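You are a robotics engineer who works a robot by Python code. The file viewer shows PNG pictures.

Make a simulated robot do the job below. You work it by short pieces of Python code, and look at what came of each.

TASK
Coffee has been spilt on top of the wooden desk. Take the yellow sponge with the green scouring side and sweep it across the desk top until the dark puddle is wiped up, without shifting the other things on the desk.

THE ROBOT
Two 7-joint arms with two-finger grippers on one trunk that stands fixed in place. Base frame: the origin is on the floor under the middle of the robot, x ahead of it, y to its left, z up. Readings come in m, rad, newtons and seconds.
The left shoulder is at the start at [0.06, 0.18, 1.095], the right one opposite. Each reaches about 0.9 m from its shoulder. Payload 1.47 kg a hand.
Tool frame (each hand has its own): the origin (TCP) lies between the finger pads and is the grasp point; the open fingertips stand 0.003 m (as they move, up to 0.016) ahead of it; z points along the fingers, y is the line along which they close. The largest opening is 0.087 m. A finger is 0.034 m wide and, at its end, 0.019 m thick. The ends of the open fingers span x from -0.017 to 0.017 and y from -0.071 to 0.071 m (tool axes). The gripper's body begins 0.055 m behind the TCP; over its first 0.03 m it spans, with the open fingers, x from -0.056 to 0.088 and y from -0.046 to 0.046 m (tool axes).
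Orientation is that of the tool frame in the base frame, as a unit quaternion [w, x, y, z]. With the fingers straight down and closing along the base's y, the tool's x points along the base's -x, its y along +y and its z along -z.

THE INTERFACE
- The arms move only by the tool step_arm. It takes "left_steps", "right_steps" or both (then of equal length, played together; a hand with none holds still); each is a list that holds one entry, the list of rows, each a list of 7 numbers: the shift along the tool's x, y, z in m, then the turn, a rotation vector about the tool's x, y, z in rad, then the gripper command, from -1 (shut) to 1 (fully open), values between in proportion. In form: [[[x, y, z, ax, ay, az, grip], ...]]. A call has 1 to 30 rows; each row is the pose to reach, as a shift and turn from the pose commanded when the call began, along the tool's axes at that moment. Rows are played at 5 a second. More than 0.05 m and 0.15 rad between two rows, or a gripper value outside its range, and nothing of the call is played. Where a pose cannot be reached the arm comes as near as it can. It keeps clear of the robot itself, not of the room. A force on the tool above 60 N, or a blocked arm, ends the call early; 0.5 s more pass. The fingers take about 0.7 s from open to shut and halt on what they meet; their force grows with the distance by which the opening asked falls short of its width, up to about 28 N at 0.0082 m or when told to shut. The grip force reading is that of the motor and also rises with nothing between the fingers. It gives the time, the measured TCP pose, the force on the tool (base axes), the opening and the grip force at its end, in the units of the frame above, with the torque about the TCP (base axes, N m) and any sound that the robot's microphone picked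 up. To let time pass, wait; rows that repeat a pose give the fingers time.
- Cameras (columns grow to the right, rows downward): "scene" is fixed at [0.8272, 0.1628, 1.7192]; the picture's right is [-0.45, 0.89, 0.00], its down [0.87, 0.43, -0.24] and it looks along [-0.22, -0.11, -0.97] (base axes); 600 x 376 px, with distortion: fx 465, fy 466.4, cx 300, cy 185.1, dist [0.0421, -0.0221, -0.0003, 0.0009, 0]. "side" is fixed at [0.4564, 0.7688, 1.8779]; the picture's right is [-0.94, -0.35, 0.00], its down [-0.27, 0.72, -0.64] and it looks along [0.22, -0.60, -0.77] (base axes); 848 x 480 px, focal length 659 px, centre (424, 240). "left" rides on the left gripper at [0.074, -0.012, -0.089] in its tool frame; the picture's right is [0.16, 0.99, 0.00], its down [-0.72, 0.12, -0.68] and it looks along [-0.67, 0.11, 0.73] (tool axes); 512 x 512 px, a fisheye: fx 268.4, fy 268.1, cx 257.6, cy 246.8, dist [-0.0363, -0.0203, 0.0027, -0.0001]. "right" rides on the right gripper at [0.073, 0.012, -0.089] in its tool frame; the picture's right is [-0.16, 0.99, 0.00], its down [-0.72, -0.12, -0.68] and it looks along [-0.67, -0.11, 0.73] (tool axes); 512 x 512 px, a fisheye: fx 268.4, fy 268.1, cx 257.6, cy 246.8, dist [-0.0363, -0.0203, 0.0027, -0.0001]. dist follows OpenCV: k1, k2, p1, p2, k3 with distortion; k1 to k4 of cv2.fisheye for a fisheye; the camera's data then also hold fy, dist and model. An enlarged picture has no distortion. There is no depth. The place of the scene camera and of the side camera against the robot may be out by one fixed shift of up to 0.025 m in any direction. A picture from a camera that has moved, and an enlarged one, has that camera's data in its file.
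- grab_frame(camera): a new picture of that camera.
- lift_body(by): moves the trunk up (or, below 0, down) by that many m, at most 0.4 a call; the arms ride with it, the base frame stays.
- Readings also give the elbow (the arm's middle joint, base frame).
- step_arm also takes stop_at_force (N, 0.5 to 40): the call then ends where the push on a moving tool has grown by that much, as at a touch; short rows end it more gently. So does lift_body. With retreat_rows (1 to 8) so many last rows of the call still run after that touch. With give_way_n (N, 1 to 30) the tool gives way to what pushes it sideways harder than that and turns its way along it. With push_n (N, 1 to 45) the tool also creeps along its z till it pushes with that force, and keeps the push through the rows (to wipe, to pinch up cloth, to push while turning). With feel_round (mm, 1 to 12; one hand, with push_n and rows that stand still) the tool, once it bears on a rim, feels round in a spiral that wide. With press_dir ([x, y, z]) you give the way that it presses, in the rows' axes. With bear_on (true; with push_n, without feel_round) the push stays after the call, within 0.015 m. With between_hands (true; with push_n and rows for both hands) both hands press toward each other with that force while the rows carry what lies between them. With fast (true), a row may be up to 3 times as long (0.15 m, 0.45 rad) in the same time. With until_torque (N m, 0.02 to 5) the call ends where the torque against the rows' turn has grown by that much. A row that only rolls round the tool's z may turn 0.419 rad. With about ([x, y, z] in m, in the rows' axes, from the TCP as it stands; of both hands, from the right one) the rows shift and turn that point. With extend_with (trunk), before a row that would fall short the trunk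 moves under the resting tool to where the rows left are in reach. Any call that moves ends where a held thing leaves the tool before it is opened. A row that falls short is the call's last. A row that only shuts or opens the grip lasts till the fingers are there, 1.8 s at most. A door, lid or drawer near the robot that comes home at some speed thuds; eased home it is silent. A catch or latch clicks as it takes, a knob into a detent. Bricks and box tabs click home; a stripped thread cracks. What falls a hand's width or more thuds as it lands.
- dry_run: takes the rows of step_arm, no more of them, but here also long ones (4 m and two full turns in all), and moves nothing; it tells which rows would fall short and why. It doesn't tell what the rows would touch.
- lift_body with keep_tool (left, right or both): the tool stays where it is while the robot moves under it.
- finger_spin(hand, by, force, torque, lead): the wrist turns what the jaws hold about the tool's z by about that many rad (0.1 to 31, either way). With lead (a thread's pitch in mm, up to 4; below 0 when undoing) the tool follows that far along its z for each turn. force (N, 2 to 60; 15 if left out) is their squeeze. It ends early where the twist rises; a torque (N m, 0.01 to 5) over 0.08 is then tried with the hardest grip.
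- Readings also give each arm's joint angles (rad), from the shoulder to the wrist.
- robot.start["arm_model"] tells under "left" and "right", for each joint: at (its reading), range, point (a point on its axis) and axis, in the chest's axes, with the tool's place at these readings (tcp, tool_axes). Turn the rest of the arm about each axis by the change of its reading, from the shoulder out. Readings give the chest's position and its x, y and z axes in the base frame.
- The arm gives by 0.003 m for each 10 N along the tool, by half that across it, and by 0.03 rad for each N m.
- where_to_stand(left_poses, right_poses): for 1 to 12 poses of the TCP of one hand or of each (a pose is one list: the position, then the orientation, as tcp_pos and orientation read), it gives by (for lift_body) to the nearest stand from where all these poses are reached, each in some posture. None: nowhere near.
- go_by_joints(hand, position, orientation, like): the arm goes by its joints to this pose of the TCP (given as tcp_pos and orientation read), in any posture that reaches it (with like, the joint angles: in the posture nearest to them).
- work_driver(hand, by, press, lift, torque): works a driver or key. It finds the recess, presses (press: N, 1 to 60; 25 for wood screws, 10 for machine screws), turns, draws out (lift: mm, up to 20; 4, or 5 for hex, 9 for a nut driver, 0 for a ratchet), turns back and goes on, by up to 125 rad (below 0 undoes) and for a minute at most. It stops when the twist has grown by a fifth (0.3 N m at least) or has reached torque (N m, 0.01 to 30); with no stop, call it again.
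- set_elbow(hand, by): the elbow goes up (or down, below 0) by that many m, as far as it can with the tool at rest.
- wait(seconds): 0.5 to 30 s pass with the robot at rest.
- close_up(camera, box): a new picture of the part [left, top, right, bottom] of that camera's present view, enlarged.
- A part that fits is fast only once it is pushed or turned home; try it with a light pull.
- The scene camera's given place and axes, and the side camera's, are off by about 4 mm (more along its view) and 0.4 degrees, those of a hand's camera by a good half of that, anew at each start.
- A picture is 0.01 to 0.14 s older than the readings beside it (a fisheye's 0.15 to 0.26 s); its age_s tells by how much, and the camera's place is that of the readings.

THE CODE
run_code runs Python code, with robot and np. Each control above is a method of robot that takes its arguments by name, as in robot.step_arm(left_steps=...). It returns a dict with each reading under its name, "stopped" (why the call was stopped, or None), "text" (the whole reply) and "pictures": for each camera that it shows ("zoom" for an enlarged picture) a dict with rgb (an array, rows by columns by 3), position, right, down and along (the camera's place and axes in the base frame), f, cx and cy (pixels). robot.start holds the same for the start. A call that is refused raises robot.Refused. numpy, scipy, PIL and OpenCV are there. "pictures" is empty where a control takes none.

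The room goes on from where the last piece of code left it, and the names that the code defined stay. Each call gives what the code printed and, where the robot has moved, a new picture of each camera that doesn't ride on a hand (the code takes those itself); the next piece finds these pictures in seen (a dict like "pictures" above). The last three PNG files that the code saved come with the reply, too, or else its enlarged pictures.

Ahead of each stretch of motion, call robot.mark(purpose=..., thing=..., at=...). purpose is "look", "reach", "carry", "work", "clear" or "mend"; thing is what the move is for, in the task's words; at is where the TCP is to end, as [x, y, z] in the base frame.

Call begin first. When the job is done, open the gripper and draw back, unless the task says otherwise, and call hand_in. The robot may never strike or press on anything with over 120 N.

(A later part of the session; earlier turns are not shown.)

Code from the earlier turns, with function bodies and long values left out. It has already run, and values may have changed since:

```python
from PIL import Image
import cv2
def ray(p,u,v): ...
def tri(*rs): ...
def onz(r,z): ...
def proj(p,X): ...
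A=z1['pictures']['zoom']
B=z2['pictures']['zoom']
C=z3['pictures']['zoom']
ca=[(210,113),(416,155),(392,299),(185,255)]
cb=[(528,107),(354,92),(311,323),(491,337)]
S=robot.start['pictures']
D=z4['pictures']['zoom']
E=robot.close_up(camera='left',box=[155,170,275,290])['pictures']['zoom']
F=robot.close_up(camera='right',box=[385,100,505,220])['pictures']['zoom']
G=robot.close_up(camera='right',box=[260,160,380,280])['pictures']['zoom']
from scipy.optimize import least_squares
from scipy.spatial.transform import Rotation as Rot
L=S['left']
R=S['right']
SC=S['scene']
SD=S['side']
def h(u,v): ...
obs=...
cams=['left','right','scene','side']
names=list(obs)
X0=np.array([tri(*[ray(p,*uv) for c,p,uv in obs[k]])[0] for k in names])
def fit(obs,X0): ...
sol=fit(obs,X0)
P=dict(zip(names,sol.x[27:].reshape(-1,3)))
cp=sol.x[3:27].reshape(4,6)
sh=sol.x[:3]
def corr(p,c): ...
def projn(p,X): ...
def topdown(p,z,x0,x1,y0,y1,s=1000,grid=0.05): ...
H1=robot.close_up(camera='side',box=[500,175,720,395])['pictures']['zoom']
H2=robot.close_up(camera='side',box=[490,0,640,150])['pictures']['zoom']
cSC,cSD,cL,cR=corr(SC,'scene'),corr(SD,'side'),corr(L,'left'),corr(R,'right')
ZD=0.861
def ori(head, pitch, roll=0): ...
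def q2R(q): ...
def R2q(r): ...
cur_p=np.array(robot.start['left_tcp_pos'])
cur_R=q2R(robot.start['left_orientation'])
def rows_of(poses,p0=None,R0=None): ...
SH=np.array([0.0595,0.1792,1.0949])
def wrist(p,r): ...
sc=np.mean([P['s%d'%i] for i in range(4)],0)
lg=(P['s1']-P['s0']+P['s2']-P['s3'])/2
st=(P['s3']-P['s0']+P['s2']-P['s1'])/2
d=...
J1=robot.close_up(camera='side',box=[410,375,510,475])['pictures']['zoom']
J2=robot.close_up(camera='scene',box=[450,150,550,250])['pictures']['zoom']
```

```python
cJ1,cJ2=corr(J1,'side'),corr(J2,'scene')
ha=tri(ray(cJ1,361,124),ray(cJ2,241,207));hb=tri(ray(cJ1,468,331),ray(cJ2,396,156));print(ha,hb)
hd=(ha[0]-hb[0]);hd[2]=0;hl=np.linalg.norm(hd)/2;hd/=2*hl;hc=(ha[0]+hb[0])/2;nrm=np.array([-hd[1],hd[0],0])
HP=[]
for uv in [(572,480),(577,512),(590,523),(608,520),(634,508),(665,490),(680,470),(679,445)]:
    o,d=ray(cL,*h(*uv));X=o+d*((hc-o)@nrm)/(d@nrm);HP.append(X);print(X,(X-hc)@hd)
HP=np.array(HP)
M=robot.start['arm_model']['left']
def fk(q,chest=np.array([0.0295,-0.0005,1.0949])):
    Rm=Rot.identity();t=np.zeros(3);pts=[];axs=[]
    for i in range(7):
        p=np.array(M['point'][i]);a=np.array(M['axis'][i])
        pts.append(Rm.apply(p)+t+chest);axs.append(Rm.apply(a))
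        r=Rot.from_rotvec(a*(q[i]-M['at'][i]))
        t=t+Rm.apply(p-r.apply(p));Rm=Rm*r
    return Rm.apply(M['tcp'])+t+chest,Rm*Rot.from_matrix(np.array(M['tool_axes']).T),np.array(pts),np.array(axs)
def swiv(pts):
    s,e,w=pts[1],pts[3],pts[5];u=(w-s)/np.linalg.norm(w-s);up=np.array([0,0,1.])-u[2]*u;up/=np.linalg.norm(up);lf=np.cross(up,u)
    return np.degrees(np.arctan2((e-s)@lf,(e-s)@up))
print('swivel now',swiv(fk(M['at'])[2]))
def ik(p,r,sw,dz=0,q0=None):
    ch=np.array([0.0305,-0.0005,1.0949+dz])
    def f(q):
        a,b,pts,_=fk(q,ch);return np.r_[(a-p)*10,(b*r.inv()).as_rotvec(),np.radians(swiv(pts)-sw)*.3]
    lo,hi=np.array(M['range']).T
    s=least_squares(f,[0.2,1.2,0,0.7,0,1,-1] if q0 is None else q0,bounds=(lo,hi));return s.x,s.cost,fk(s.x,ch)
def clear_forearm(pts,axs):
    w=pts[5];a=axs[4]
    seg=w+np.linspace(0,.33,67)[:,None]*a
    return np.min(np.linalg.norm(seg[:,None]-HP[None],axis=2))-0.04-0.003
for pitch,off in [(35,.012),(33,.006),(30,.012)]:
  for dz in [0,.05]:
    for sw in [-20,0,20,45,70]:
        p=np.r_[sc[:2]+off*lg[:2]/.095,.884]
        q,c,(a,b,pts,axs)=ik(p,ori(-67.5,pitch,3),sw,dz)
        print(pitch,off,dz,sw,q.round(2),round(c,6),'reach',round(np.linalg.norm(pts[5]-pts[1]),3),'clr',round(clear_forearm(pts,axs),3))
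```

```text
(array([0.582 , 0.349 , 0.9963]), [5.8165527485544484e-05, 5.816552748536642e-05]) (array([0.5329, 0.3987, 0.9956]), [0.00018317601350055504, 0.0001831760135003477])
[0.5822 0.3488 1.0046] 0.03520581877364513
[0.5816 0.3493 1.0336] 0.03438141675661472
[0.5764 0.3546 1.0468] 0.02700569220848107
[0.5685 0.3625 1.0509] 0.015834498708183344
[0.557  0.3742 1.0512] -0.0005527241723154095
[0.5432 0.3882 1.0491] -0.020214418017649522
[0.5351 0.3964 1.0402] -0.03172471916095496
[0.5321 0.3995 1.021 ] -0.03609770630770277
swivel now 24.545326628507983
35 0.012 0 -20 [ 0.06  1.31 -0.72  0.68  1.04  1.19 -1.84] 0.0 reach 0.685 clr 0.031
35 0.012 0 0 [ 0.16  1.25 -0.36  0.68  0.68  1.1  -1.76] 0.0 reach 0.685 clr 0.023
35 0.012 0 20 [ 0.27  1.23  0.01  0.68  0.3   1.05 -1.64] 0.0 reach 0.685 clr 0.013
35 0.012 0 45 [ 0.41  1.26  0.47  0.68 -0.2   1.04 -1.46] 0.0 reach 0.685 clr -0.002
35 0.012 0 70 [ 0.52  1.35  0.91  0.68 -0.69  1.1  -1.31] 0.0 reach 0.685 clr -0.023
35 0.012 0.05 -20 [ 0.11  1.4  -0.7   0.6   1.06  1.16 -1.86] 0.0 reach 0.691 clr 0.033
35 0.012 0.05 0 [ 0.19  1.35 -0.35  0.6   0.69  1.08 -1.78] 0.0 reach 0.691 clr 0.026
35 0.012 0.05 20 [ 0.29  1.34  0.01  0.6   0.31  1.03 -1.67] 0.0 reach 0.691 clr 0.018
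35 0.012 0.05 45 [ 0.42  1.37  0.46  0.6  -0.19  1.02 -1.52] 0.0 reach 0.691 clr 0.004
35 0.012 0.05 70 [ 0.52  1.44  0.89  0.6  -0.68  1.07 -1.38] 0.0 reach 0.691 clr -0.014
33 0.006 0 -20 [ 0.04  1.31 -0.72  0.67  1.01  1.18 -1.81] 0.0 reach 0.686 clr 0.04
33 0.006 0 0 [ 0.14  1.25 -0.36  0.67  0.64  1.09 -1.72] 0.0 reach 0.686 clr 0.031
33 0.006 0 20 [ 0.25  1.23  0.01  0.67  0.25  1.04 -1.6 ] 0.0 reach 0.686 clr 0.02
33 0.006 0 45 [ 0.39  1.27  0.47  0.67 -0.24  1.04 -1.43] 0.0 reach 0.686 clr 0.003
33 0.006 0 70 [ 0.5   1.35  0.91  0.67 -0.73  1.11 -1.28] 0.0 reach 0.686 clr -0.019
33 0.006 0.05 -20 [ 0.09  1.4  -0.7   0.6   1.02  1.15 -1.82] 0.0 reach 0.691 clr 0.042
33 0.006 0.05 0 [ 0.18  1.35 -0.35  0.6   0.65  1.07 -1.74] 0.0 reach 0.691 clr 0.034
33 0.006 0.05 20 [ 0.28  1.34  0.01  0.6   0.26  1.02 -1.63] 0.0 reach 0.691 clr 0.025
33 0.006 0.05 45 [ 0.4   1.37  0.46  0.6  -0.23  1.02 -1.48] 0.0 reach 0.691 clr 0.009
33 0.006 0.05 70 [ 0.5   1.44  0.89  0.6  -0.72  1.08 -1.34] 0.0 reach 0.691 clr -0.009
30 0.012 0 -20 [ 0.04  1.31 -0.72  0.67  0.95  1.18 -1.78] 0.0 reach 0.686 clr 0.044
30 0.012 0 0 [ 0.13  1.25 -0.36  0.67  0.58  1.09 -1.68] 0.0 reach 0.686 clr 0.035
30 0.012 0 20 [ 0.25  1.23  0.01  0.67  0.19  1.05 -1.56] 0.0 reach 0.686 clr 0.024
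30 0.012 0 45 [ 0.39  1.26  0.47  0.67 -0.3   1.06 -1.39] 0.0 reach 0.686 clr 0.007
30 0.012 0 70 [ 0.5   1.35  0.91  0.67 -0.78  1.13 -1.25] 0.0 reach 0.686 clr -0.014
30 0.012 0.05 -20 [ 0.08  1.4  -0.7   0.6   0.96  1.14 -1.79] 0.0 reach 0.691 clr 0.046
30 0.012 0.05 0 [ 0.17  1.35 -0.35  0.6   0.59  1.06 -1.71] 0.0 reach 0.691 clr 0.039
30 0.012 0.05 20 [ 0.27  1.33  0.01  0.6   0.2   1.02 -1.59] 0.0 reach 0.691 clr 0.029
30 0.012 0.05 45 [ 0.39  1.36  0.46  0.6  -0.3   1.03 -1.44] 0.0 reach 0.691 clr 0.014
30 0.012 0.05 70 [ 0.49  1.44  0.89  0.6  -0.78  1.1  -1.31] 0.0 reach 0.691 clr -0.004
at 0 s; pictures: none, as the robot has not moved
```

```python
from scipy.spatial.transform import Slerp
from scipy.spatial import cKDTree
def box(x0,x1,y0,y1,z0,z1,s=.008):
    g=np.meshgrid(*[np.linspace(a,b,max(2,int((b-a)/s)+1)) for a,b in[(x0,x1),(y0,y1),(z0,z1)]]);return np.stack([a.ravel() for a in g],1)
HAND=np.vstack([box(-.017,.017,.043,.071,-.06,.003),box(-.017,.017,-.071,-.043,-.06,.003),box(-.056,.04,-.046,.046,-.15,-.055),box(.04,.1,-.035,.01,-.125,-.075),box(-.04,.04,-.045,.045,-.235,-.15)])
def cyl(c,r,z0,z1):
    return np.array([[c[0]+rr*np.cos(t),c[1]+rr*np.sin(t),z] for t in np.linspace(0,6.28,30) for z in np.linspace(z0,z1,14) for rr in (r,r/2)])
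OBS={'red':np.vstack([cyl(hc,.043,ZD,.996),HP]),'green':np.vstack([cyl((.86,.4075),.043,ZD,1.016),HP-hc+[.86,.4075,1.016]]),'jar1':cyl(P['jar1'],.023,ZD,.9),'jar2':cyl(P['jar2'],.023,ZD,.9)}
TR={k:cKDTree(v) for k,v in OBS.items()}
def clr(p,r):
    X=r.apply(HAND)+p;return {k:round(float(t.query(X)[0].min()),3) for k,t in TR.items()}
def bez(c,t):
    c=[np.array(a,float) for a in c]
    while len(c)>1:c=[a*(1-t)+b*t for a,b in zip(c,c[1:])]
    return c[0]
ease=lambda t:t*t*(3-2*t)
PITCH=32;RG=ori(-67.5,PITCH,3);PG=np.r_[sc[:2]+.010*lg[:2]/.095,.884]
HOV=PG+[0,0,.07]
N=20;sl=Slerp([0,1],Rot.concatenate([cur_R,RG]))
path=[(bez([cur_p,[.64,.20,1.17],HOV+[0,-.01,.12],HOV],ease(i/N)),sl(ease(i/N)),1) for i in range(1,N+1)]
for p,r,g in path[::2]+[(PG,RG,1)]:print(p,round(np.linalg.norm(wrist(p,r)-SH),3),clr(p,r))
print(robot.dry_run(left_steps=[rows_of(path)])['text'])
print(max(np.linalg.norm(a[0]-b[0]) for a,b in zip(path,path[1:])),max((a[1].inv()*b[1]).magnitude() for a,b in zip(path,path[1:])))
```

```text
[0.4459 0.2884 1.1693] 0.482 {'red': 0.145, 'green': 0.384, 'jar1': 0.329, 'jar2': 0.296}
[0.477  0.2753 1.1684] 0.5 {'red': 0.131, 'green': 0.356, 'jar1': 0.314, 'jar2': 0.286}
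[0.5295 0.257  1.1628] 0.531 {'red': 0.115, 'green': 0.305, 'jar1': 0.287, 'jar2': 0.264}
[0.5919 0.2418 1.1485] 0.569 {'red': 0.103, 'green': 0.245, 'jar1': 0.257, 'jar2': 0.241}
[0.6535 0.2342 1.1233] 0.605 {'red': 0.128, 'green': 0.187, 'jar1': 0.222, 'jar2': 0.215}
[0.7052 0.2344 1.0885] 0.636 {'red': 0.098, 'green': 0.135, 'jar1': 0.182, 'jar2': 0.189}
[0.7417 0.2394 1.0481] 0.66 {'red': 0.081, 'green': 0.093, 'jar1': 0.14, 'jar2': 0.154}
[0.7622 0.2454 1.0082] 0.675 {'red': 0.08, 'green': 0.071, 'jar1': 0.098, 'jar2': 0.119}
[0.7701 0.2497 0.9756] 0.682 {'red': 0.078, 'green': 0.056, 'jar1': 0.065, 'jar2': 0.093}
[0.7715 0.2516 0.9566] 0.685 {'red': 0.079, 'green': 0.054, 'jar1': 0.048, 'jar2': 0.08}
[0.7716 0.2518 0.884 ] 0.687 {'red': 0.077, 'green': 0.054, 'jar1': 0.014, 'jar2': 0.054}
every row is in reach
0.033801621753174686 0.09758105863317376
at 0 s; pictures: scene, side
```

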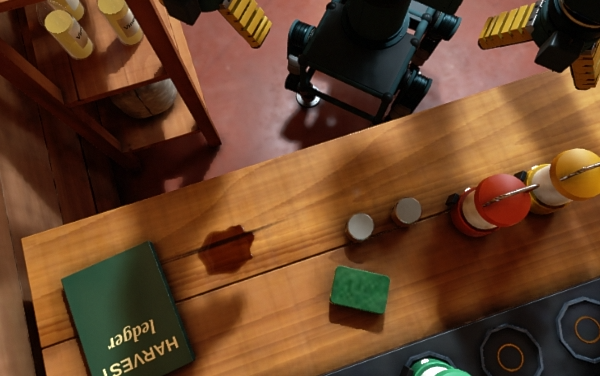

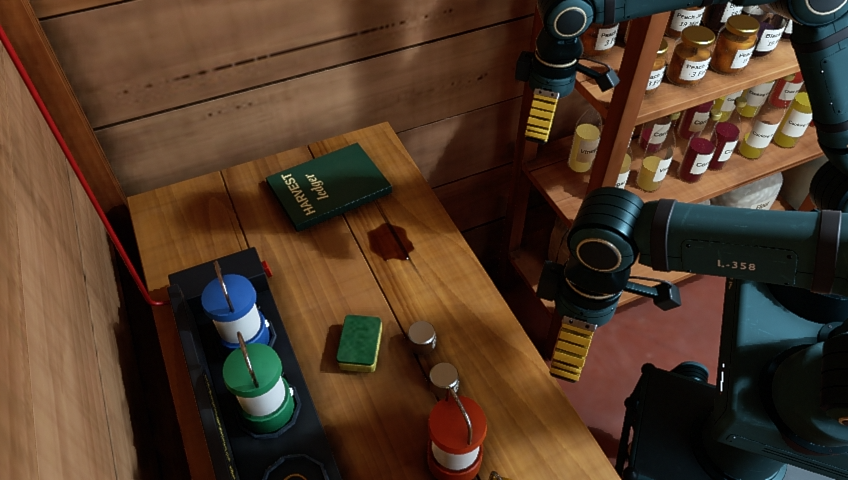

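```python
def go(poses,**kw):
    global cur_p,cur_R,last
    last=robot.step_arm(left_steps=[rows_of(poses)],**kw)
    if last['stopped'] or 'push_n' in kw:
        cur_p=np.array(last['left_tcp_pos']);cur_R=q2R(last['left_orientation'])
    else:
        cur_p=np.array(poses[-1][0]);cur_R=poses[-1][1]
    print('\n'.join(l for l in last['text'].split('\n') if not l.startswith('right_') and not l.startswith('chest axes')))
    return last
robot.mark(purpose='reach',thing='yellow sponge',at=PG.tolist())
go(path)
q=last['left_joint angles'];a,b,pts,axs=fk(q,np.array(last['chest position']))
print(a,swiv(pts),clear_forearm(pts,axs),(q2R(last['left_orientation'])*RG.inv()).as_rotvec())
L2=robot.grab_frame(camera='left')['pictures']['left']
im=cv2.resize(L2['rgb'],(1024,1024),interpolation=cv2.INTER_CUBIC)
for k in ['s0','s1','s2','s3','jar1','jar2','p1','p2','p3','p4']:
    u=projn(L2,P[k])[0]*2+.5;cv2.circle(im,tuple(int(x) for x in u),3,(255,0,255),-1)
Image.fromarray(im).save('L2.png')
```

```text
time: 4.7
left_tcp_pos: [0.7713, 0.2518, 0.9547]
left_orientation: [0.244, 0.542, 0.794, -0.129]
left_force: [0.3, -0.7, -0.5]
left_torque: [0.0, 0.01, 0.0]
left_gripper_width: 0.087
left_grip_force: 0.0
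left_joint angles: [0.354, 1.152, 0.44, 0.695, -0.222, 1.119, -1.377]
left_elbow: [0.3918, 0.3203, 1.171]
left joints allow a turn about the tool's z of: [1.745, -4.712]
trunk travel left (down, up): [-0.094, 0.136]
chest position: [0.0297, -0.0005, 1.0949]
[0.771  0.2503 0.9556] 42.63964820040837 0.060321116272353204 [ 0.0048 -0.0059 -0.0027]
at 5 s; pictures: scene, side, L2.png
```

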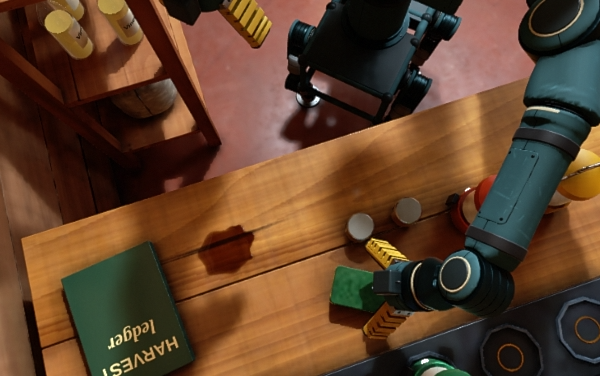

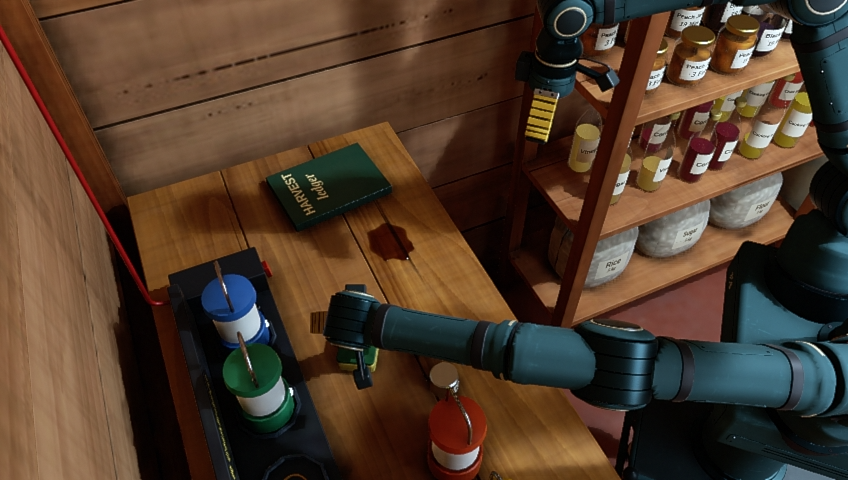

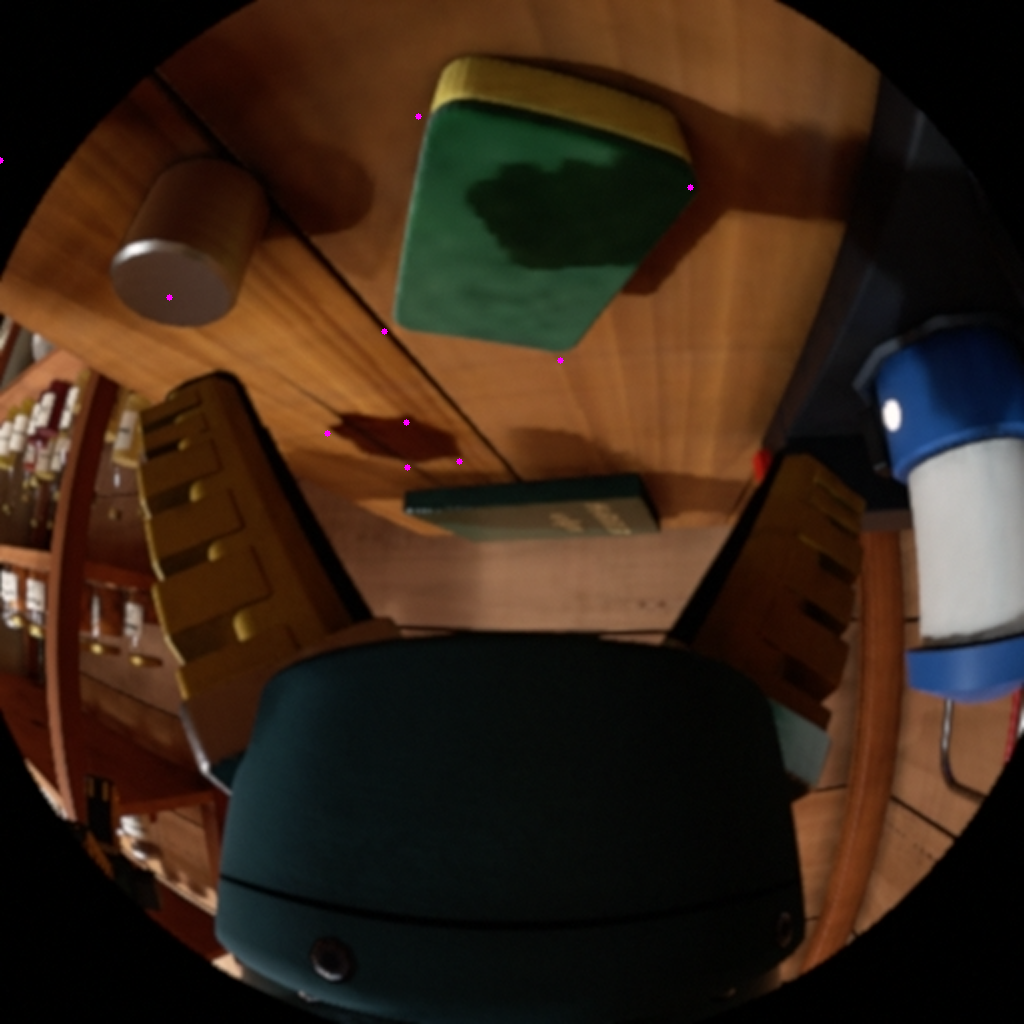

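```python
K1=robot.close_up(camera='left',box=[180,15,360,195])['pictures']['zoom']
K2=robot.close_up(camera='left',box=[150,180,250,280])['pictures']['zoom']
for n,p in [('K1',K1),('K2',K2)]:
    print({a:b for a,b in p.items() if a!='rgb'})
    Image.fromarray(cv2.resize(p['rgb'],(1024,1024),interpolation=cv2.INTER_CUBIC)).save(n+'.png')
```

```text
{'position': array([0.7184, 0.3485, 0.9902]), 'right': array([ 0.8661,  0.499 , -0.0273]), 'down': array([ 0.1541, -0.2146,  0.9645]), 'along': array([ 0.4754, -0.8396, -0.2628]), 'f': 418.0, 'cx': 219.0, 'cy': 593.8, 'age_s': 0.19}
{'position': array([0.7184, 0.3485, 0.9902]), 'right': array([ 0.8661,  0.499 , -0.0273]), 'down': array([ 0.1541, -0.2146,  0.9645]), 'along': array([ 0.4754, -0.8396, -0.2628]), 'f': 1250.3, 'cx': 547.6, 'cy': 343.0, 'age_s': 0.19}
at 5 s; pictures: K1.png, K2.png
```

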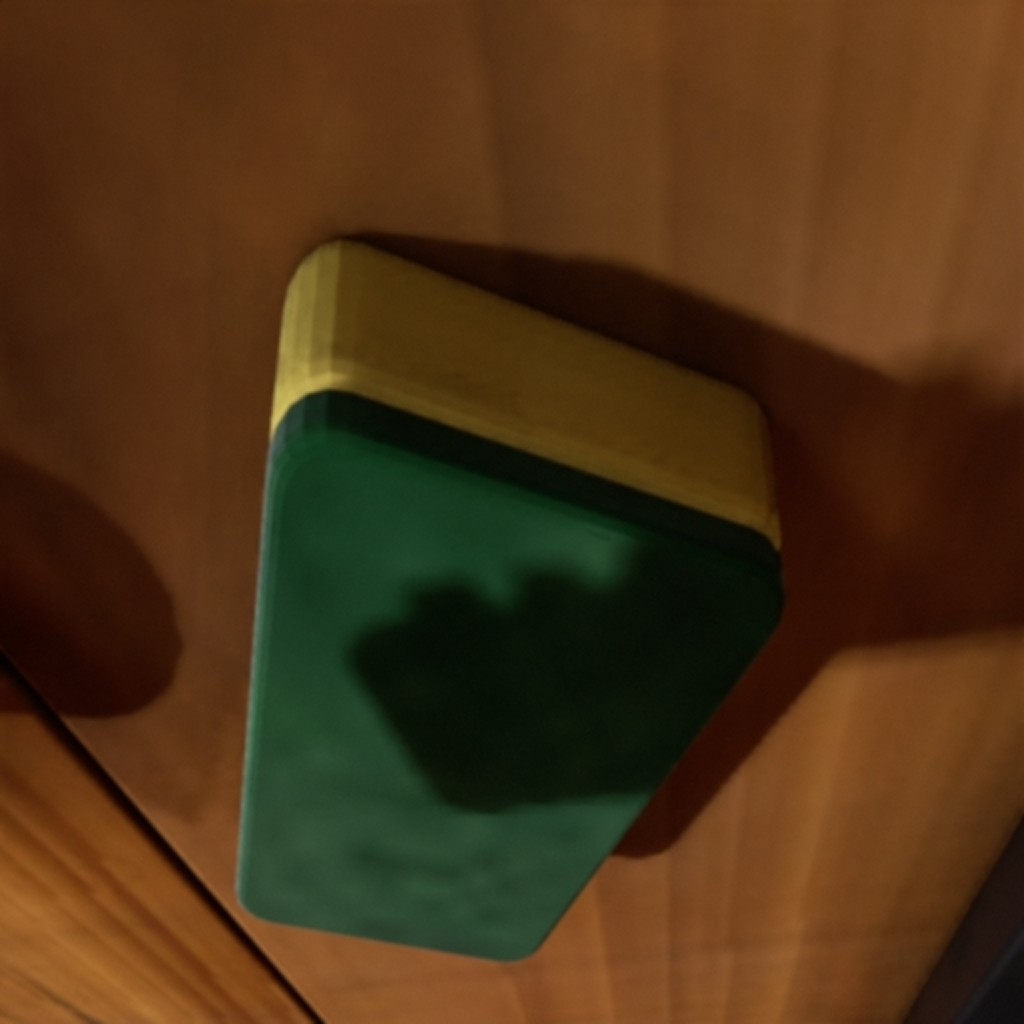

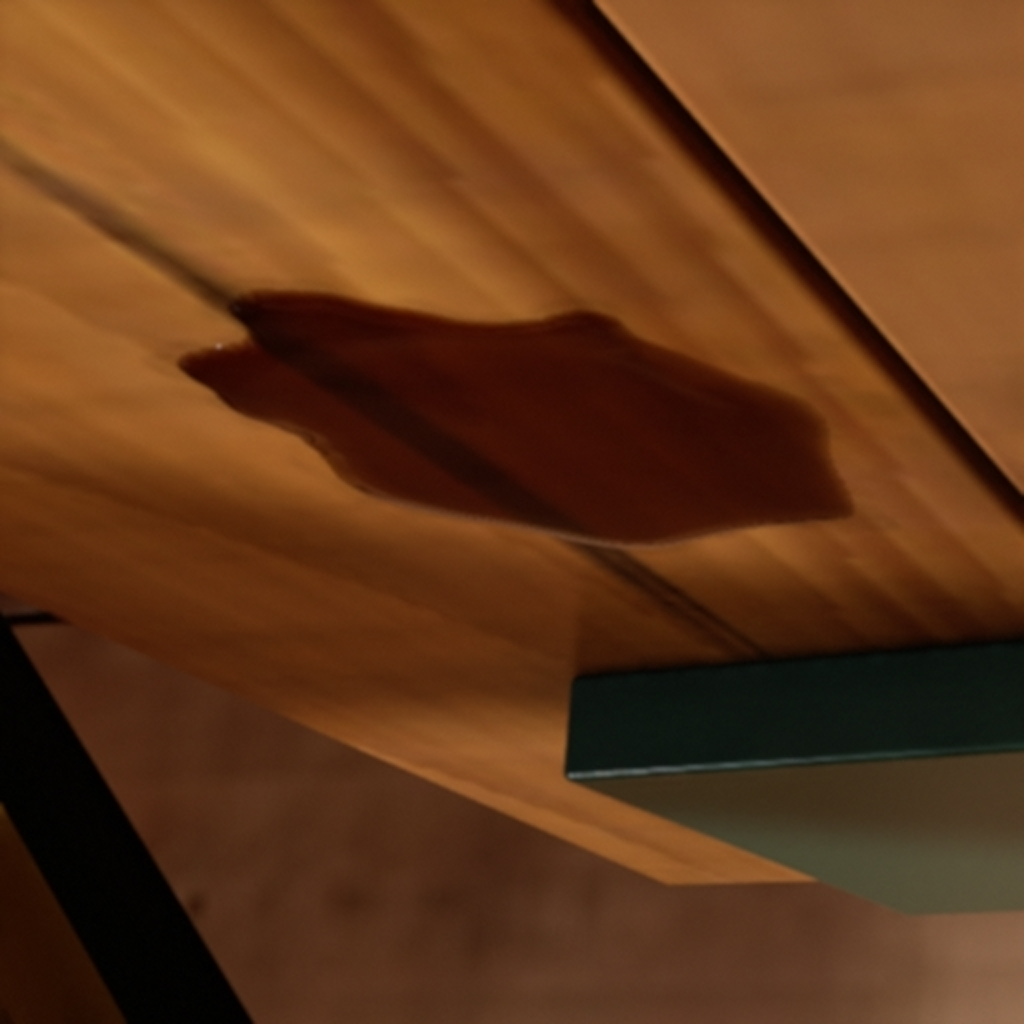

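```python
obs2={k:list(v) for k,v in obs.items()}
obs2['desk']=obs2['desk'][1:3]
for k,p,uv in [('s0',K1,(235,916)),('s3',K1,(530,966)),('s1',K1,(272,410)),('s2',K1,(806,592)),('p1',K2,(596,311)),('p2',K2,(853,514)),('p3',K2,(179,361)),('p4',K2,(586,539)),('book',K2,(566,776)),('desk',K2,(666,885)),('jar1',L2,(174,286))]:
    obs2[k].append(('left',p,h(*uv)))
names=list(obs2)
rays={k:[(c,np.array([p['right'],p['down'],p['along']]).T)+ray(p,*uv) for c,p,uv in obs2[k]] for k in names}
def res(x):
    sh=x[:3];cp=x[3:27].reshape(4,6);X=x[27:].reshape(-1,3);r=list(sh/0.015)
    for i,c in enumerate(cams):
        s=0.6 if i<2 else 1
        r+=list(cp[i,:3]/(0.003*s))+list(cp[i,3:]/(0.005*s))
    for j,k in enumerate(names):
        for c,Mx,o,d in rays[k]:
            i=cams.index(c);T=Mx if i<2 else np.eye(3)
            o2=o+T@cp[i,:3]+(sh if i>1 else 0);d2=Rot.from_rotvec(T@cp[i,3:]).apply(d)
            v=X[j]-o2;n=np.linalg.norm(v);r+=list((v/n-d2)/np.hypot(0.001,0.0007/n))
    zs=[X[names.index(k)][2] for k in ['p1','p2','p3','p4','desk']];r+=list((np.array(zs)-np.mean(zs))/0.001)
    zs=[X[names.index(k)][2] for k in ['s0','s1','s2','s3']];r+=list((np.array(zs)-np.mean(zs))/0.001)
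    return np.array(r)
sol2=least_squares(res,sol.x,loss='soft_l1')
print(sol2.cost,sol2.x[:3],sol2.x[3:27].reshape(4,6))
P2=dict(zip(names,sol2.x[27:].reshape(-1,3)))
for k in P2:print(k,P2[k],P2[k]-P[k])
# sponge by its known size in the hand view alone
for z in [.884,.886,.888,.89]:
    Q=[onz(ray(K1,*h(*uv)),z) for uv in [(235,916),(272,410),(806,592),(530,966)]]
    print(z,np.mean(Q,0),[round(np.linalg.norm(Q[i]-Q[i-1]),4) for i in range(4)])
for sw in [10,20,30,42,50]:
    q,c,(a,b,pts,axs)=ik(PG-[0,0,.003],RG,sw);q2,c,(a2,b2,pts2,axs2)=ik(HOV,RG,sw);print(sw,round(clear_forearm(pts,axs),3),pts2[3])
```

```text
18.79910450087636 [ 0.0118 -0.0015 -0.0105] [[ 0.0009  0.0006  0.0025 -0.0007  0.0018 -0.0009]
 [-0.0006  0.0014  0.001  -0.0018 -0.001  -0.    ]
 [ 0.002  -0.0003 -0.0007  0.0018 -0.0032  0.0007]
 [-0.0014  0.0003  0.0003 -0.0008  0.0013 -0.0016]]
jar1 [0.6803 0.1991 0.8973] [ 0.0037  0.002  -0.0015]
jar2 [0.6169 0.2626 0.8983] [ 0.0032  0.0021 -0.0005]
s0 [0.7585 0.19   0.8896] [0.004  0.002  0.0002]
s1 [0.7344 0.2822 0.8892] [ 0.0037  0.0022 -0.0003]
s2 [0.7974 0.2986 0.8904] [ 0.0039  0.0024 -0.0003]
s3 [0.822  0.207  0.8902] [ 0.0043  0.0027 -0.0006]
p1 [0.8122 0.0503 0.8592] [ 0.0042  0.0014 -0.0033]
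p2 [ 0.8742 -0.0048  0.8586] [ 0.0051  0.0011 -0.0033]
p3 [0.7693 0.0022 0.8592] [ 0.0036  0.001  -0.0029]
p4 [ 0.8439 -0.0423  0.8589] [ 0.0034  0.0005 -0.003 ]
desk [ 0.9673 -0.3403  0.8585] [ 0.0102 -0.0041 -0.0029]
book [ 0.8689 -0.1261  0.8798] [ 0.0055 -0.0002 -0.0045]
0.884 [0.7796 0.2401 0.884 ] [np.float64(0.0701), np.float64(0.1013), np.float64(0.0696), np.float64(0.0998)]
0.886 [0.7784 0.2421 0.886 ] [np.float64(0.0687), np.float64(0.0994), np.float64(0.0683), np.float64(0.0979)]
0.888 [0.7773 0.2442 0.888 ] [np.float64(0.0674), np.float64(0.0974), np.float64(0.067), np.float64(0.0961)]
0.89 [0.7761 0.2462 0.89  ] [np.float64(0.0661), np.float64(0.0955), np.float64(0.0657), np.float64(0.0942)]
10 0.024 [0.4005 0.2777 1.1878]
20 0.018 [0.3973 0.2913 1.1841]
30 0.012 [0.3944 0.304  1.178 ]
42 0.004 [0.3913 0.3177 1.1678]
50 -0.002 [0.3897 0.3255 1.1595]
at 5 s; pictures: none, as the robot has not moved
```

```python
P=P2;ZD=0.859;cp=sol2.x[3:27].reshape(4,6);sh=sol2.x[:3]
HP=HP+[.0035,.002,0]
sc=np.mean([P['s%d'%i] for i in range(4)],0)
RG=ori(-67.5,PITCH,3.5);PG=np.r_[sc[:2]+.010*lg[:2]/.095-.001*st[:2]/.065,.881];print(PG,np.linalg.norm(wrist(PG,RG)-SH))
def armchk(r):
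    a,b,pts,axs=fk(r['left_joint angles'],np.array(r['chest position']));print('swivel',round(swiv(pts),1),'forearm clr',round(clear_forearm(pts,axs),3));return swiv(pts)
robot.mark(purpose='reach',thing='yellow sponge',at=PG.tolist())
r=robot.set_elbow(hand='left',by=0.021);print(r['text']);sw=armchk(r)
if sw<22:
    p0=cur_p.copy();p1=PG+[0,0,.028]
    go([(p0+(p1-p0)*t,RG,1) for t in (.2,.5,.8,1)]);sw=armchk(last)
    Image.fromarray(cv2.resize(robot.grab_frame(camera='left')['pictures']['left']['rgb'],(1024,1024),interpolation=cv2.INTER_CUBIC)).save('L3.png')
```

```text
[0.7746 0.2539 0.881 ] 0.6888707766318312
time: 5.7
left_tcp_pos: [0.7712, 0.2515, 0.9549]
left_orientation: [0.244, 0.542, 0.794, -0.129]
left_force: [0.1, -0.4, 0.2]
left_torque: [0.02, 0.0, 0.02]
left_gripper_width: 0.087
left_grip_force: 0.1
left_joint angles: [0.236, 1.126, 0.065, 0.691, 0.159, 1.119, -1.511]
left_elbow: [0.3948, 0.2945, 1.1819]
right_tcp_pos: [0.573, -0.0962, 1.1768]
right_orientation: [0.0, 0.0, 1.0, 0.0]
right_force: [0.3, -0.8, 0.3]
right_torque: [-0.04, 0.01, 0.01]
right_gripper_width: 0.0871
right_grip_force: 0.1
right_joint angles: [-0.311, 0.51, 0.024, 1.384, -0.349, 1.379, 0.422]
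right_elbow: [0.2616, -0.2208, 1.397]
trunk travel left (down, up): [-0.094, 0.136]
chest position: [0.0295, -0.0007, 1.0947]
chest axes: [[1.0, 0.0001, 0.0], [-0.0001, 1.0, 0.0002], [0.0, -0.0002, 1.0]]
swivel 22.9 forearm clr 0.07
at 6 s; pictures: scene, side
```

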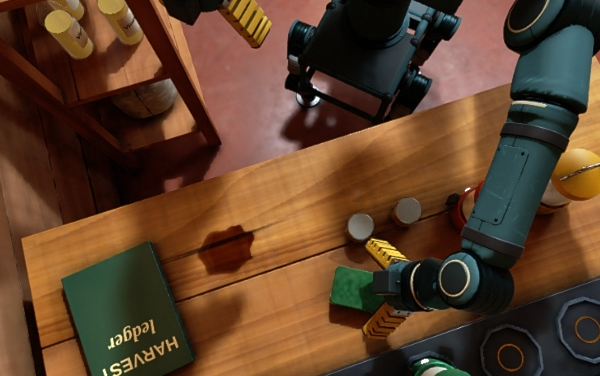

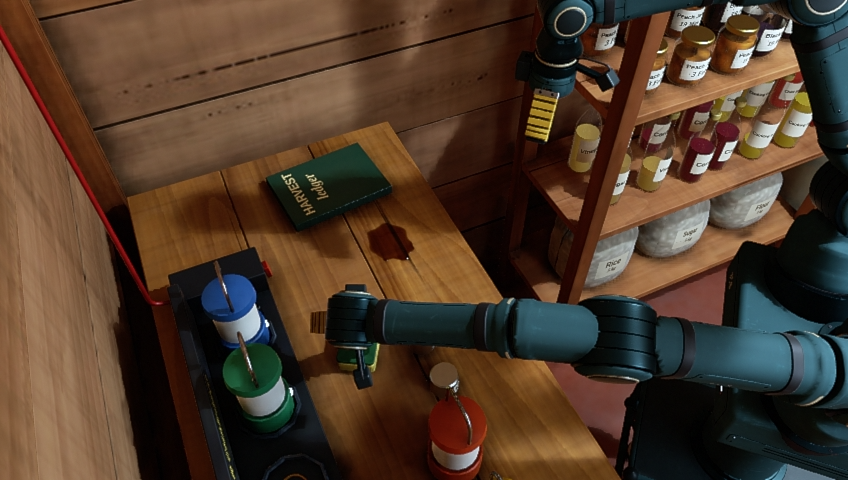

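```python
p0=cur_p.copy();p1=PG+[0,0,.028]
go([(p0+(p1-p0)*t,RG,1) for t in (.2,.5,.8,1)]);sw=armchk(last)
print('predicted',clear_forearm(*ik(PG,RG,sw)[2][2:]))
L3=robot.grab_frame(camera='left')['pictures']['left']
im=cv2.resize(L3['rgb'],(1024,1024),interpolation=cv2.INTER_CUBIC)
for s in (-1,1):
    U=projn(L3,PG+RG.apply([[-.017,s*.0435,-.01],[-.017,s*.0435,.003],[.017,s*.0435,.003],[.017,s*.0435,-.02]]))*2+.5
    cv2.polylines(im,[U.astype(np.int32)],False,(255,0,255),2)
Image.fromarray(im).save('L3.png')
```

```text
time: 7.0
left_tcp_pos: [0.7738, 0.2539, 0.9098]
left_orientation: [0.242, 0.543, 0.794, -0.131]
left_force: [-0.2, 0.1, 1.4]
left_torque: [0.0, 0.0, -0.04]
left_gripper_width: 0.087
left_grip_force: 0.0
left_joint angles: [0.26, 1.208, 0.073, 0.651, 0.155, 1.084, -1.543]
left_elbow: [0.4035, 0.2938, 1.1514]
left joints allow a turn about the tool's z of: [1.571, -4.712]
trunk travel left (down, up): [-0.094, 0.136]
chest position: [0.0296, -0.0006, 1.0947]
swivel 23.4 forearm clr 0.035
predicted 0.014582424117779842
at 7 s; pictures: scene, side, L3.png
```

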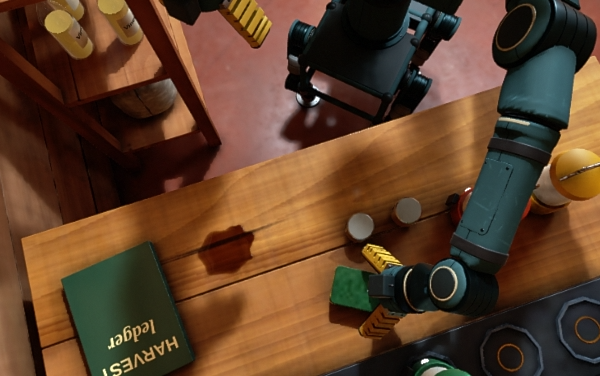

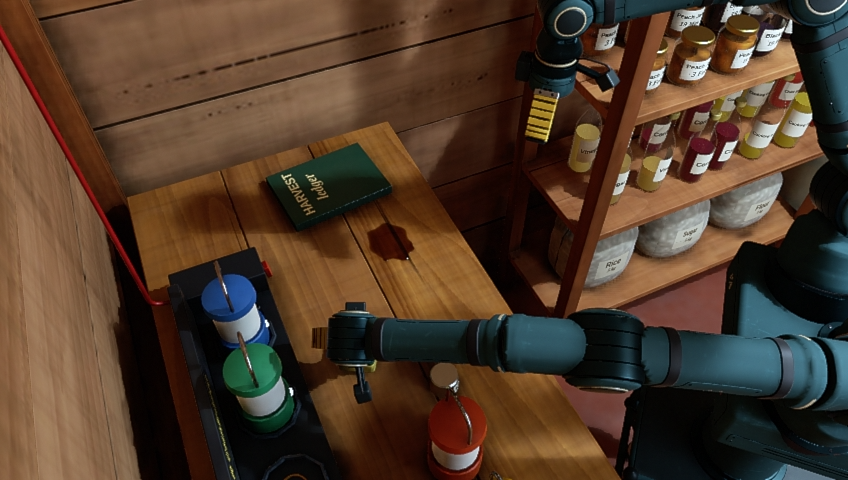

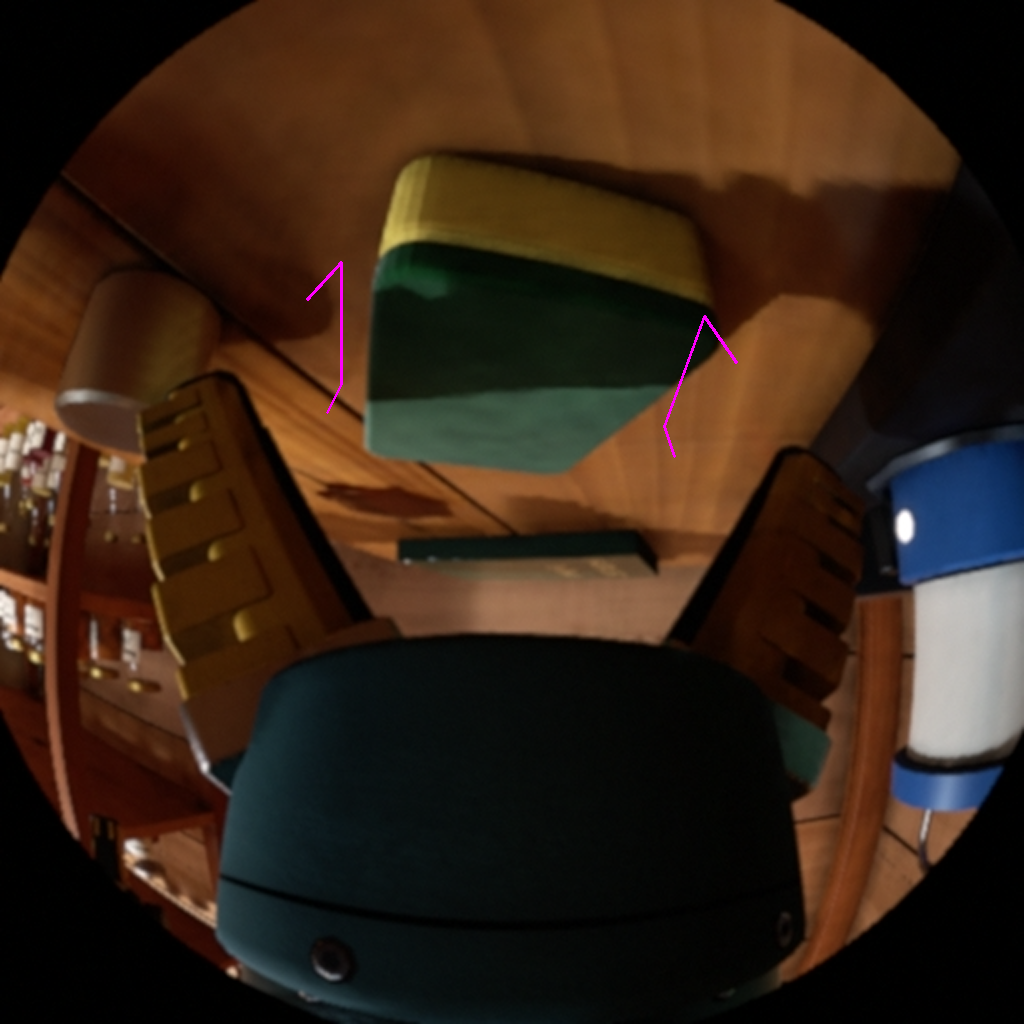

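```python
pm=np.array(last['left_tcp_pos']);Rm=q2R(last['left_orientation'])
def totool(r):
    o,d=r;return Rm.inv().apply(o-pm),Rm.inv().apply(d)
for uv in [(222,372),(240,385),(275,450),(320,535),(370,620),(785,445),(765,458),(720,550),(670,630),(140,412),(865,500)]:
    o,d=totool(ray(L3,*h(*uv)));print(uv,o+d*(0.017-o[0])/d[0])
Z=robot.close_up(camera='scene',box=[325,235,435,345])['pictures']['zoom'];Image.fromarray(cv2.resize(Z['rgb'],None,fx=2,fy=2,interpolation=cv2.INTER_CUBIC)).save('Z.png')
Z2=robot.close_up(camera='left',box=[60,60,450,400])['pictures']['zoom'];Image.fromarray(cv2.resize((255*(Z2['rgb']/255.)**.6).astype(np.uint8),None,fx=2,fy=2,interpolation=cv2.INTER_CUBIC)).save('Z2.png')
Z3=robot.close_up(camera='right',box=[415,160,485,230])['pictures']['zoom'];Image.fromarray(cv2.resize(Z3['rgb'],None,fx=2,fy=2,interpolation=cv2.INTER_CUBIC)).save('Z3.png')
```

```text
(222, 372) [ 0.017  -0.0637 -0.    ]
(240, 385) [ 0.017  -0.0571 -0.0045]
(275, 450) [ 0.017  -0.0421 -0.0232]
(320, 535) [ 0.017  -0.0293 -0.0402]
(370, 620) [ 0.017  -0.0198 -0.053 ]
(785, 445) [ 0.017   0.0607 -0.0004]
(765, 458) [ 0.017   0.0521 -0.007 ]
(720, 550) [ 0.017   0.032  -0.0349]
(670, 630) [ 0.017   0.0196 -0.0508]
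(140, 412) [ 0.017  -0.0765 -0.0159]
(865, 500) [ 0.017   0.0783 -0.0159]
at 7 s; pictures: Z.png, Z2.png, Z3.png
```

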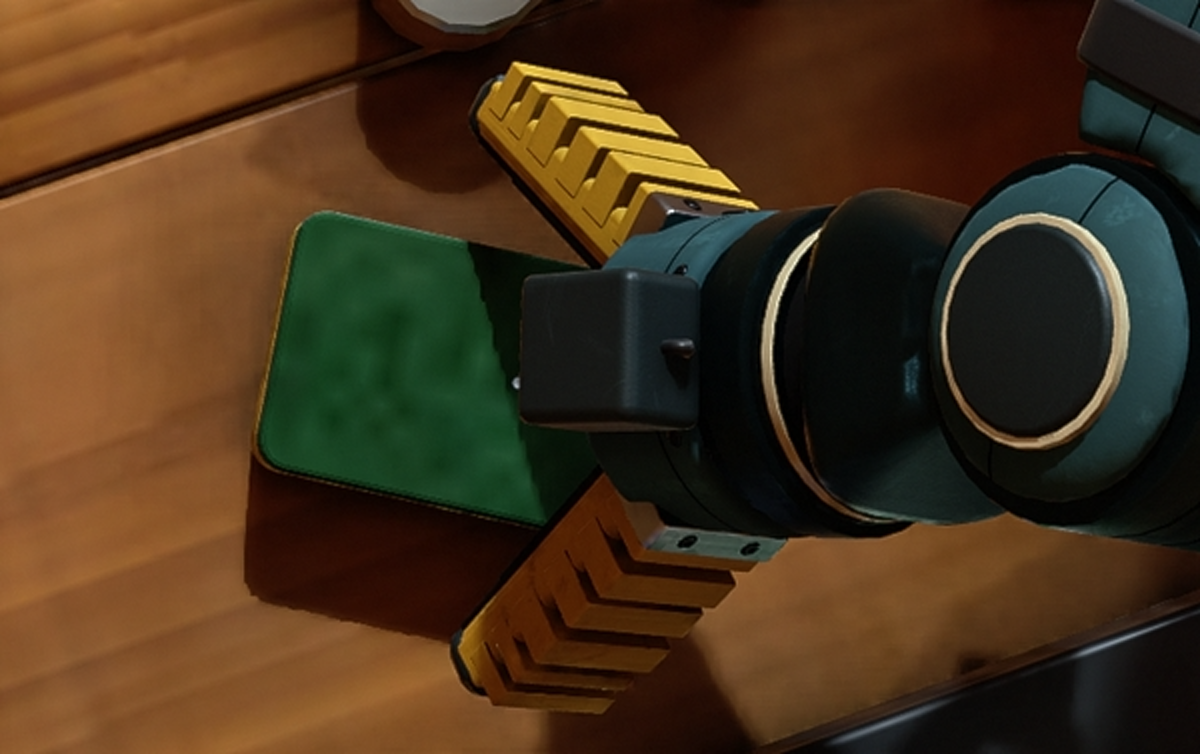

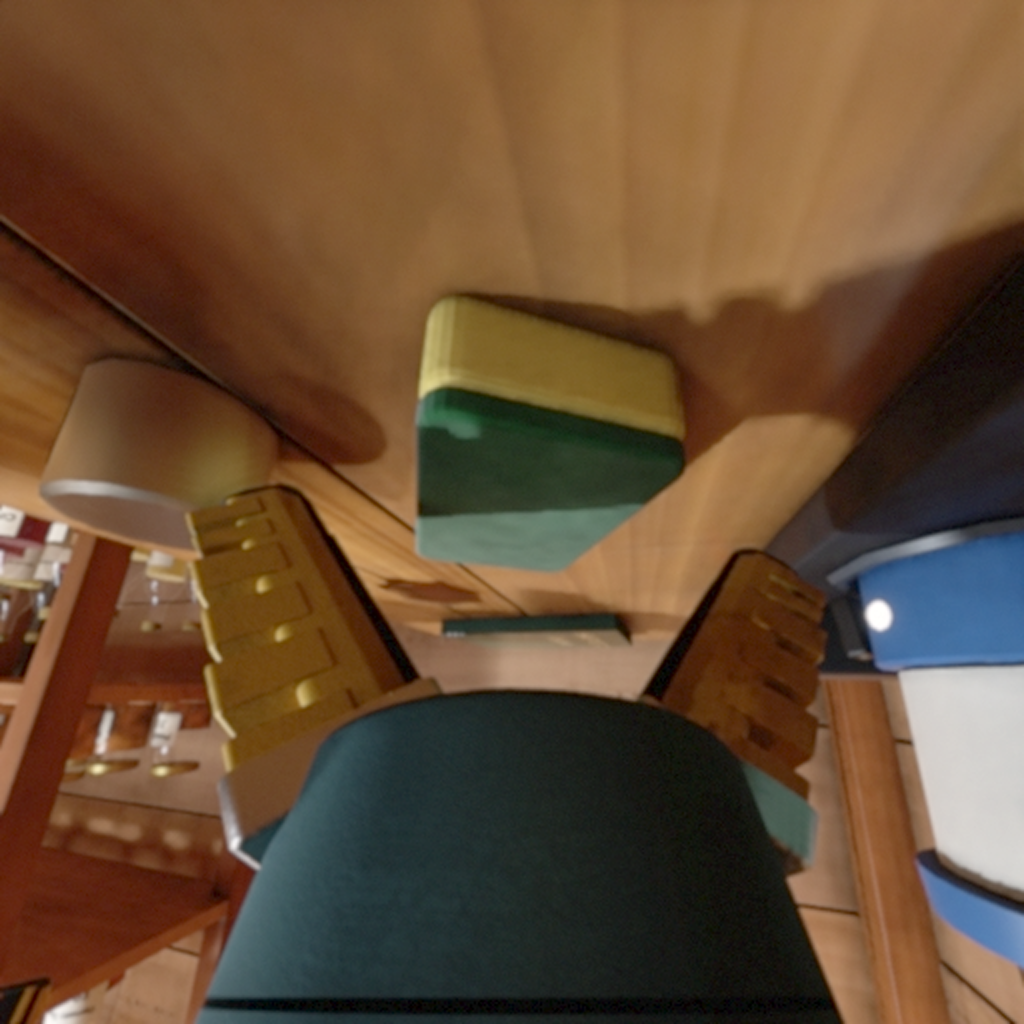

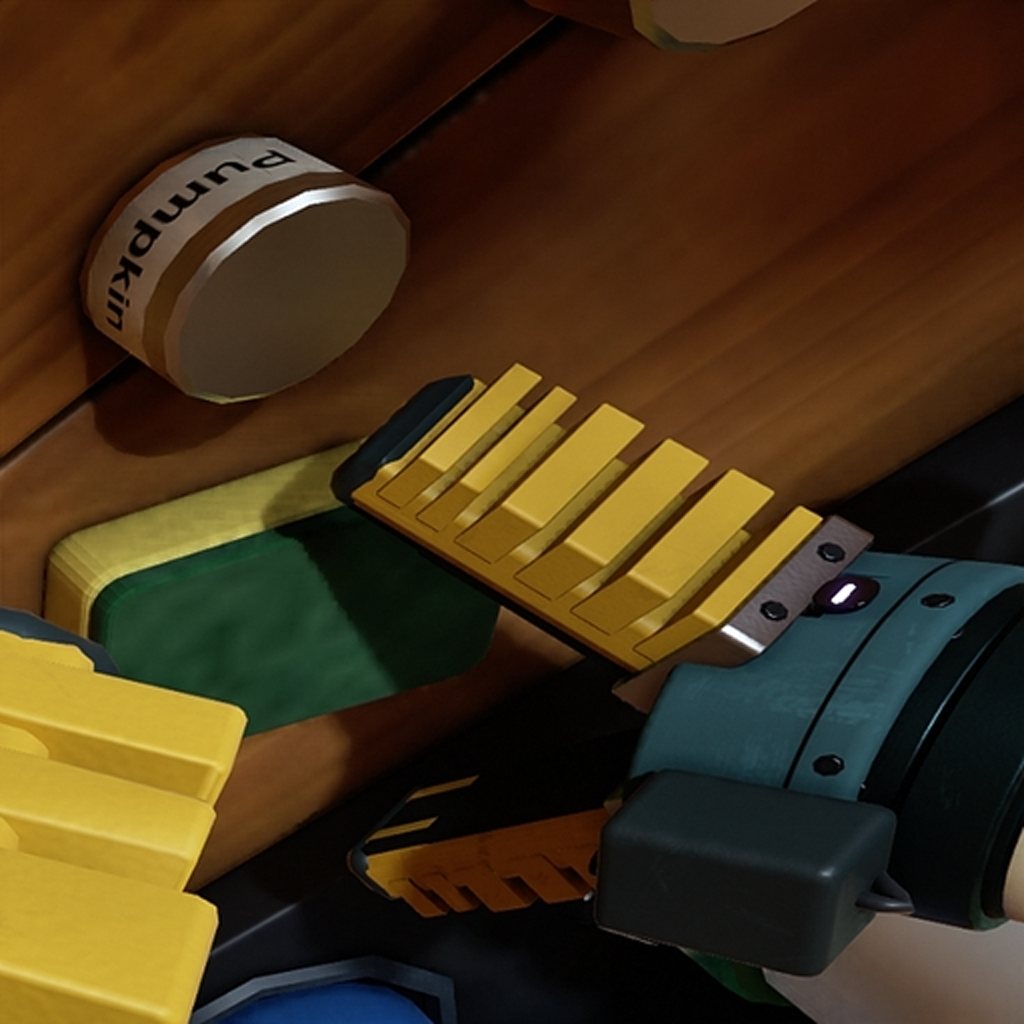

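```python
PITCH=38
RG=ori(-67.5,PITCH,2.5)
hv=np.array([np.cos(np.radians(-67.5)),np.sin(np.radians(-67.5)),0])
Cpt=np.r_[sc[:2]+.011*lg[:2]/.095,0.8898]
PG=Cpt-RG.apply([.017,0,-.010]);print(PG,np.linalg.norm(wrist(PG,RG)-SH),clear_forearm(*ik(PG,RG,24)[2][2:]),clr(PG,RG))
def seg(p1,R1,n,g0,g1=None,p0=None,R0=None):
    p0=cur_p if p0 is None else p0;R0=cur_R if R0 is None else R0;g1=g0 if g1 is None else g1
    s=Slerp([0,1],Rot.concatenate([R0,R1]))
    return [(p0+(np.array(p1)-p0)*ease(i/n),s(ease(i/n)),g0+(g1-g0)*i/n) for i in range(1,n+1)]
GR=0.25
if clear_forearm(*ik(PG,RG,24)[2][2:])>0.008:
    robot.mark(purpose='reach',thing='yellow sponge',at=PG.tolist())
    go(seg(PG,RG,4,1)+[(PG,RG,g) for g in (.8,.6,.42,GR,GR,GR)]);armchk(last)
    def pics():
        a=robot.grab_frame(camera='left')['pictures']['left']
        Image.fromarray(cv2.resize((255*(a['rgb']/255.)**.7).astype(np.uint8),(1024,1024),interpolation=cv2.INTER_CUBIC)).save('La.png');return a
    L4=pics()
    Z3=robot.close_up(camera='right',box=[415,160,485,230])['pictures']['zoom'];Image.fromarray(cv2.resize(Z3['rgb'],None,fx=2,fy=2,interpolation=cv2.INTER_CUBIC)).save('Z3.png')
    Z=robot.close_up(camera='scene',box=[325,235,435,345])['pictures']['zoom'];Image.fromarray(cv2.resize(Z['rgb'],None,fx=2,fy=2,interpolation=cv2.INTER_CUBIC)).save('Z.png')
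```

```text
[0.7827 0.237  0.8924] 0.6935043900736073 0.013172014282646322 {'red': 0.082, 'green': 0.052, 'jar1': 0.019, 'jar2': 0.065}
time: 10.4
left_tcp_pos: [0.7816, 0.2378, 0.8919]
left_orientation: [0.282, 0.531, 0.782, -0.164]
left_force: [-0.4, -0.1, 1.0]
left_mean force: [-0.29, -0.01, 0.31]
left_torque: [-0.01, 0.0, 0.0]
left_gripper_width: 0.0564
left_grip_force: 4.5
left_joint angles: [0.288, 1.283, 0.138, 0.578, 0.209, 1.091, -1.583]
left_elbow: [0.4043, 0.2961, 1.1261]
left joints allow a turn about the tool's z of: [1.571, -4.712]
trunk travel left (down, up): [-0.094, 0.136]
chest position: [0.0294, -0.0005, 1.0947]
swivel 27.0 forearm clr 0.011
at 10 s; pictures: scene, side, La.png, Z3.png, Z.png
```

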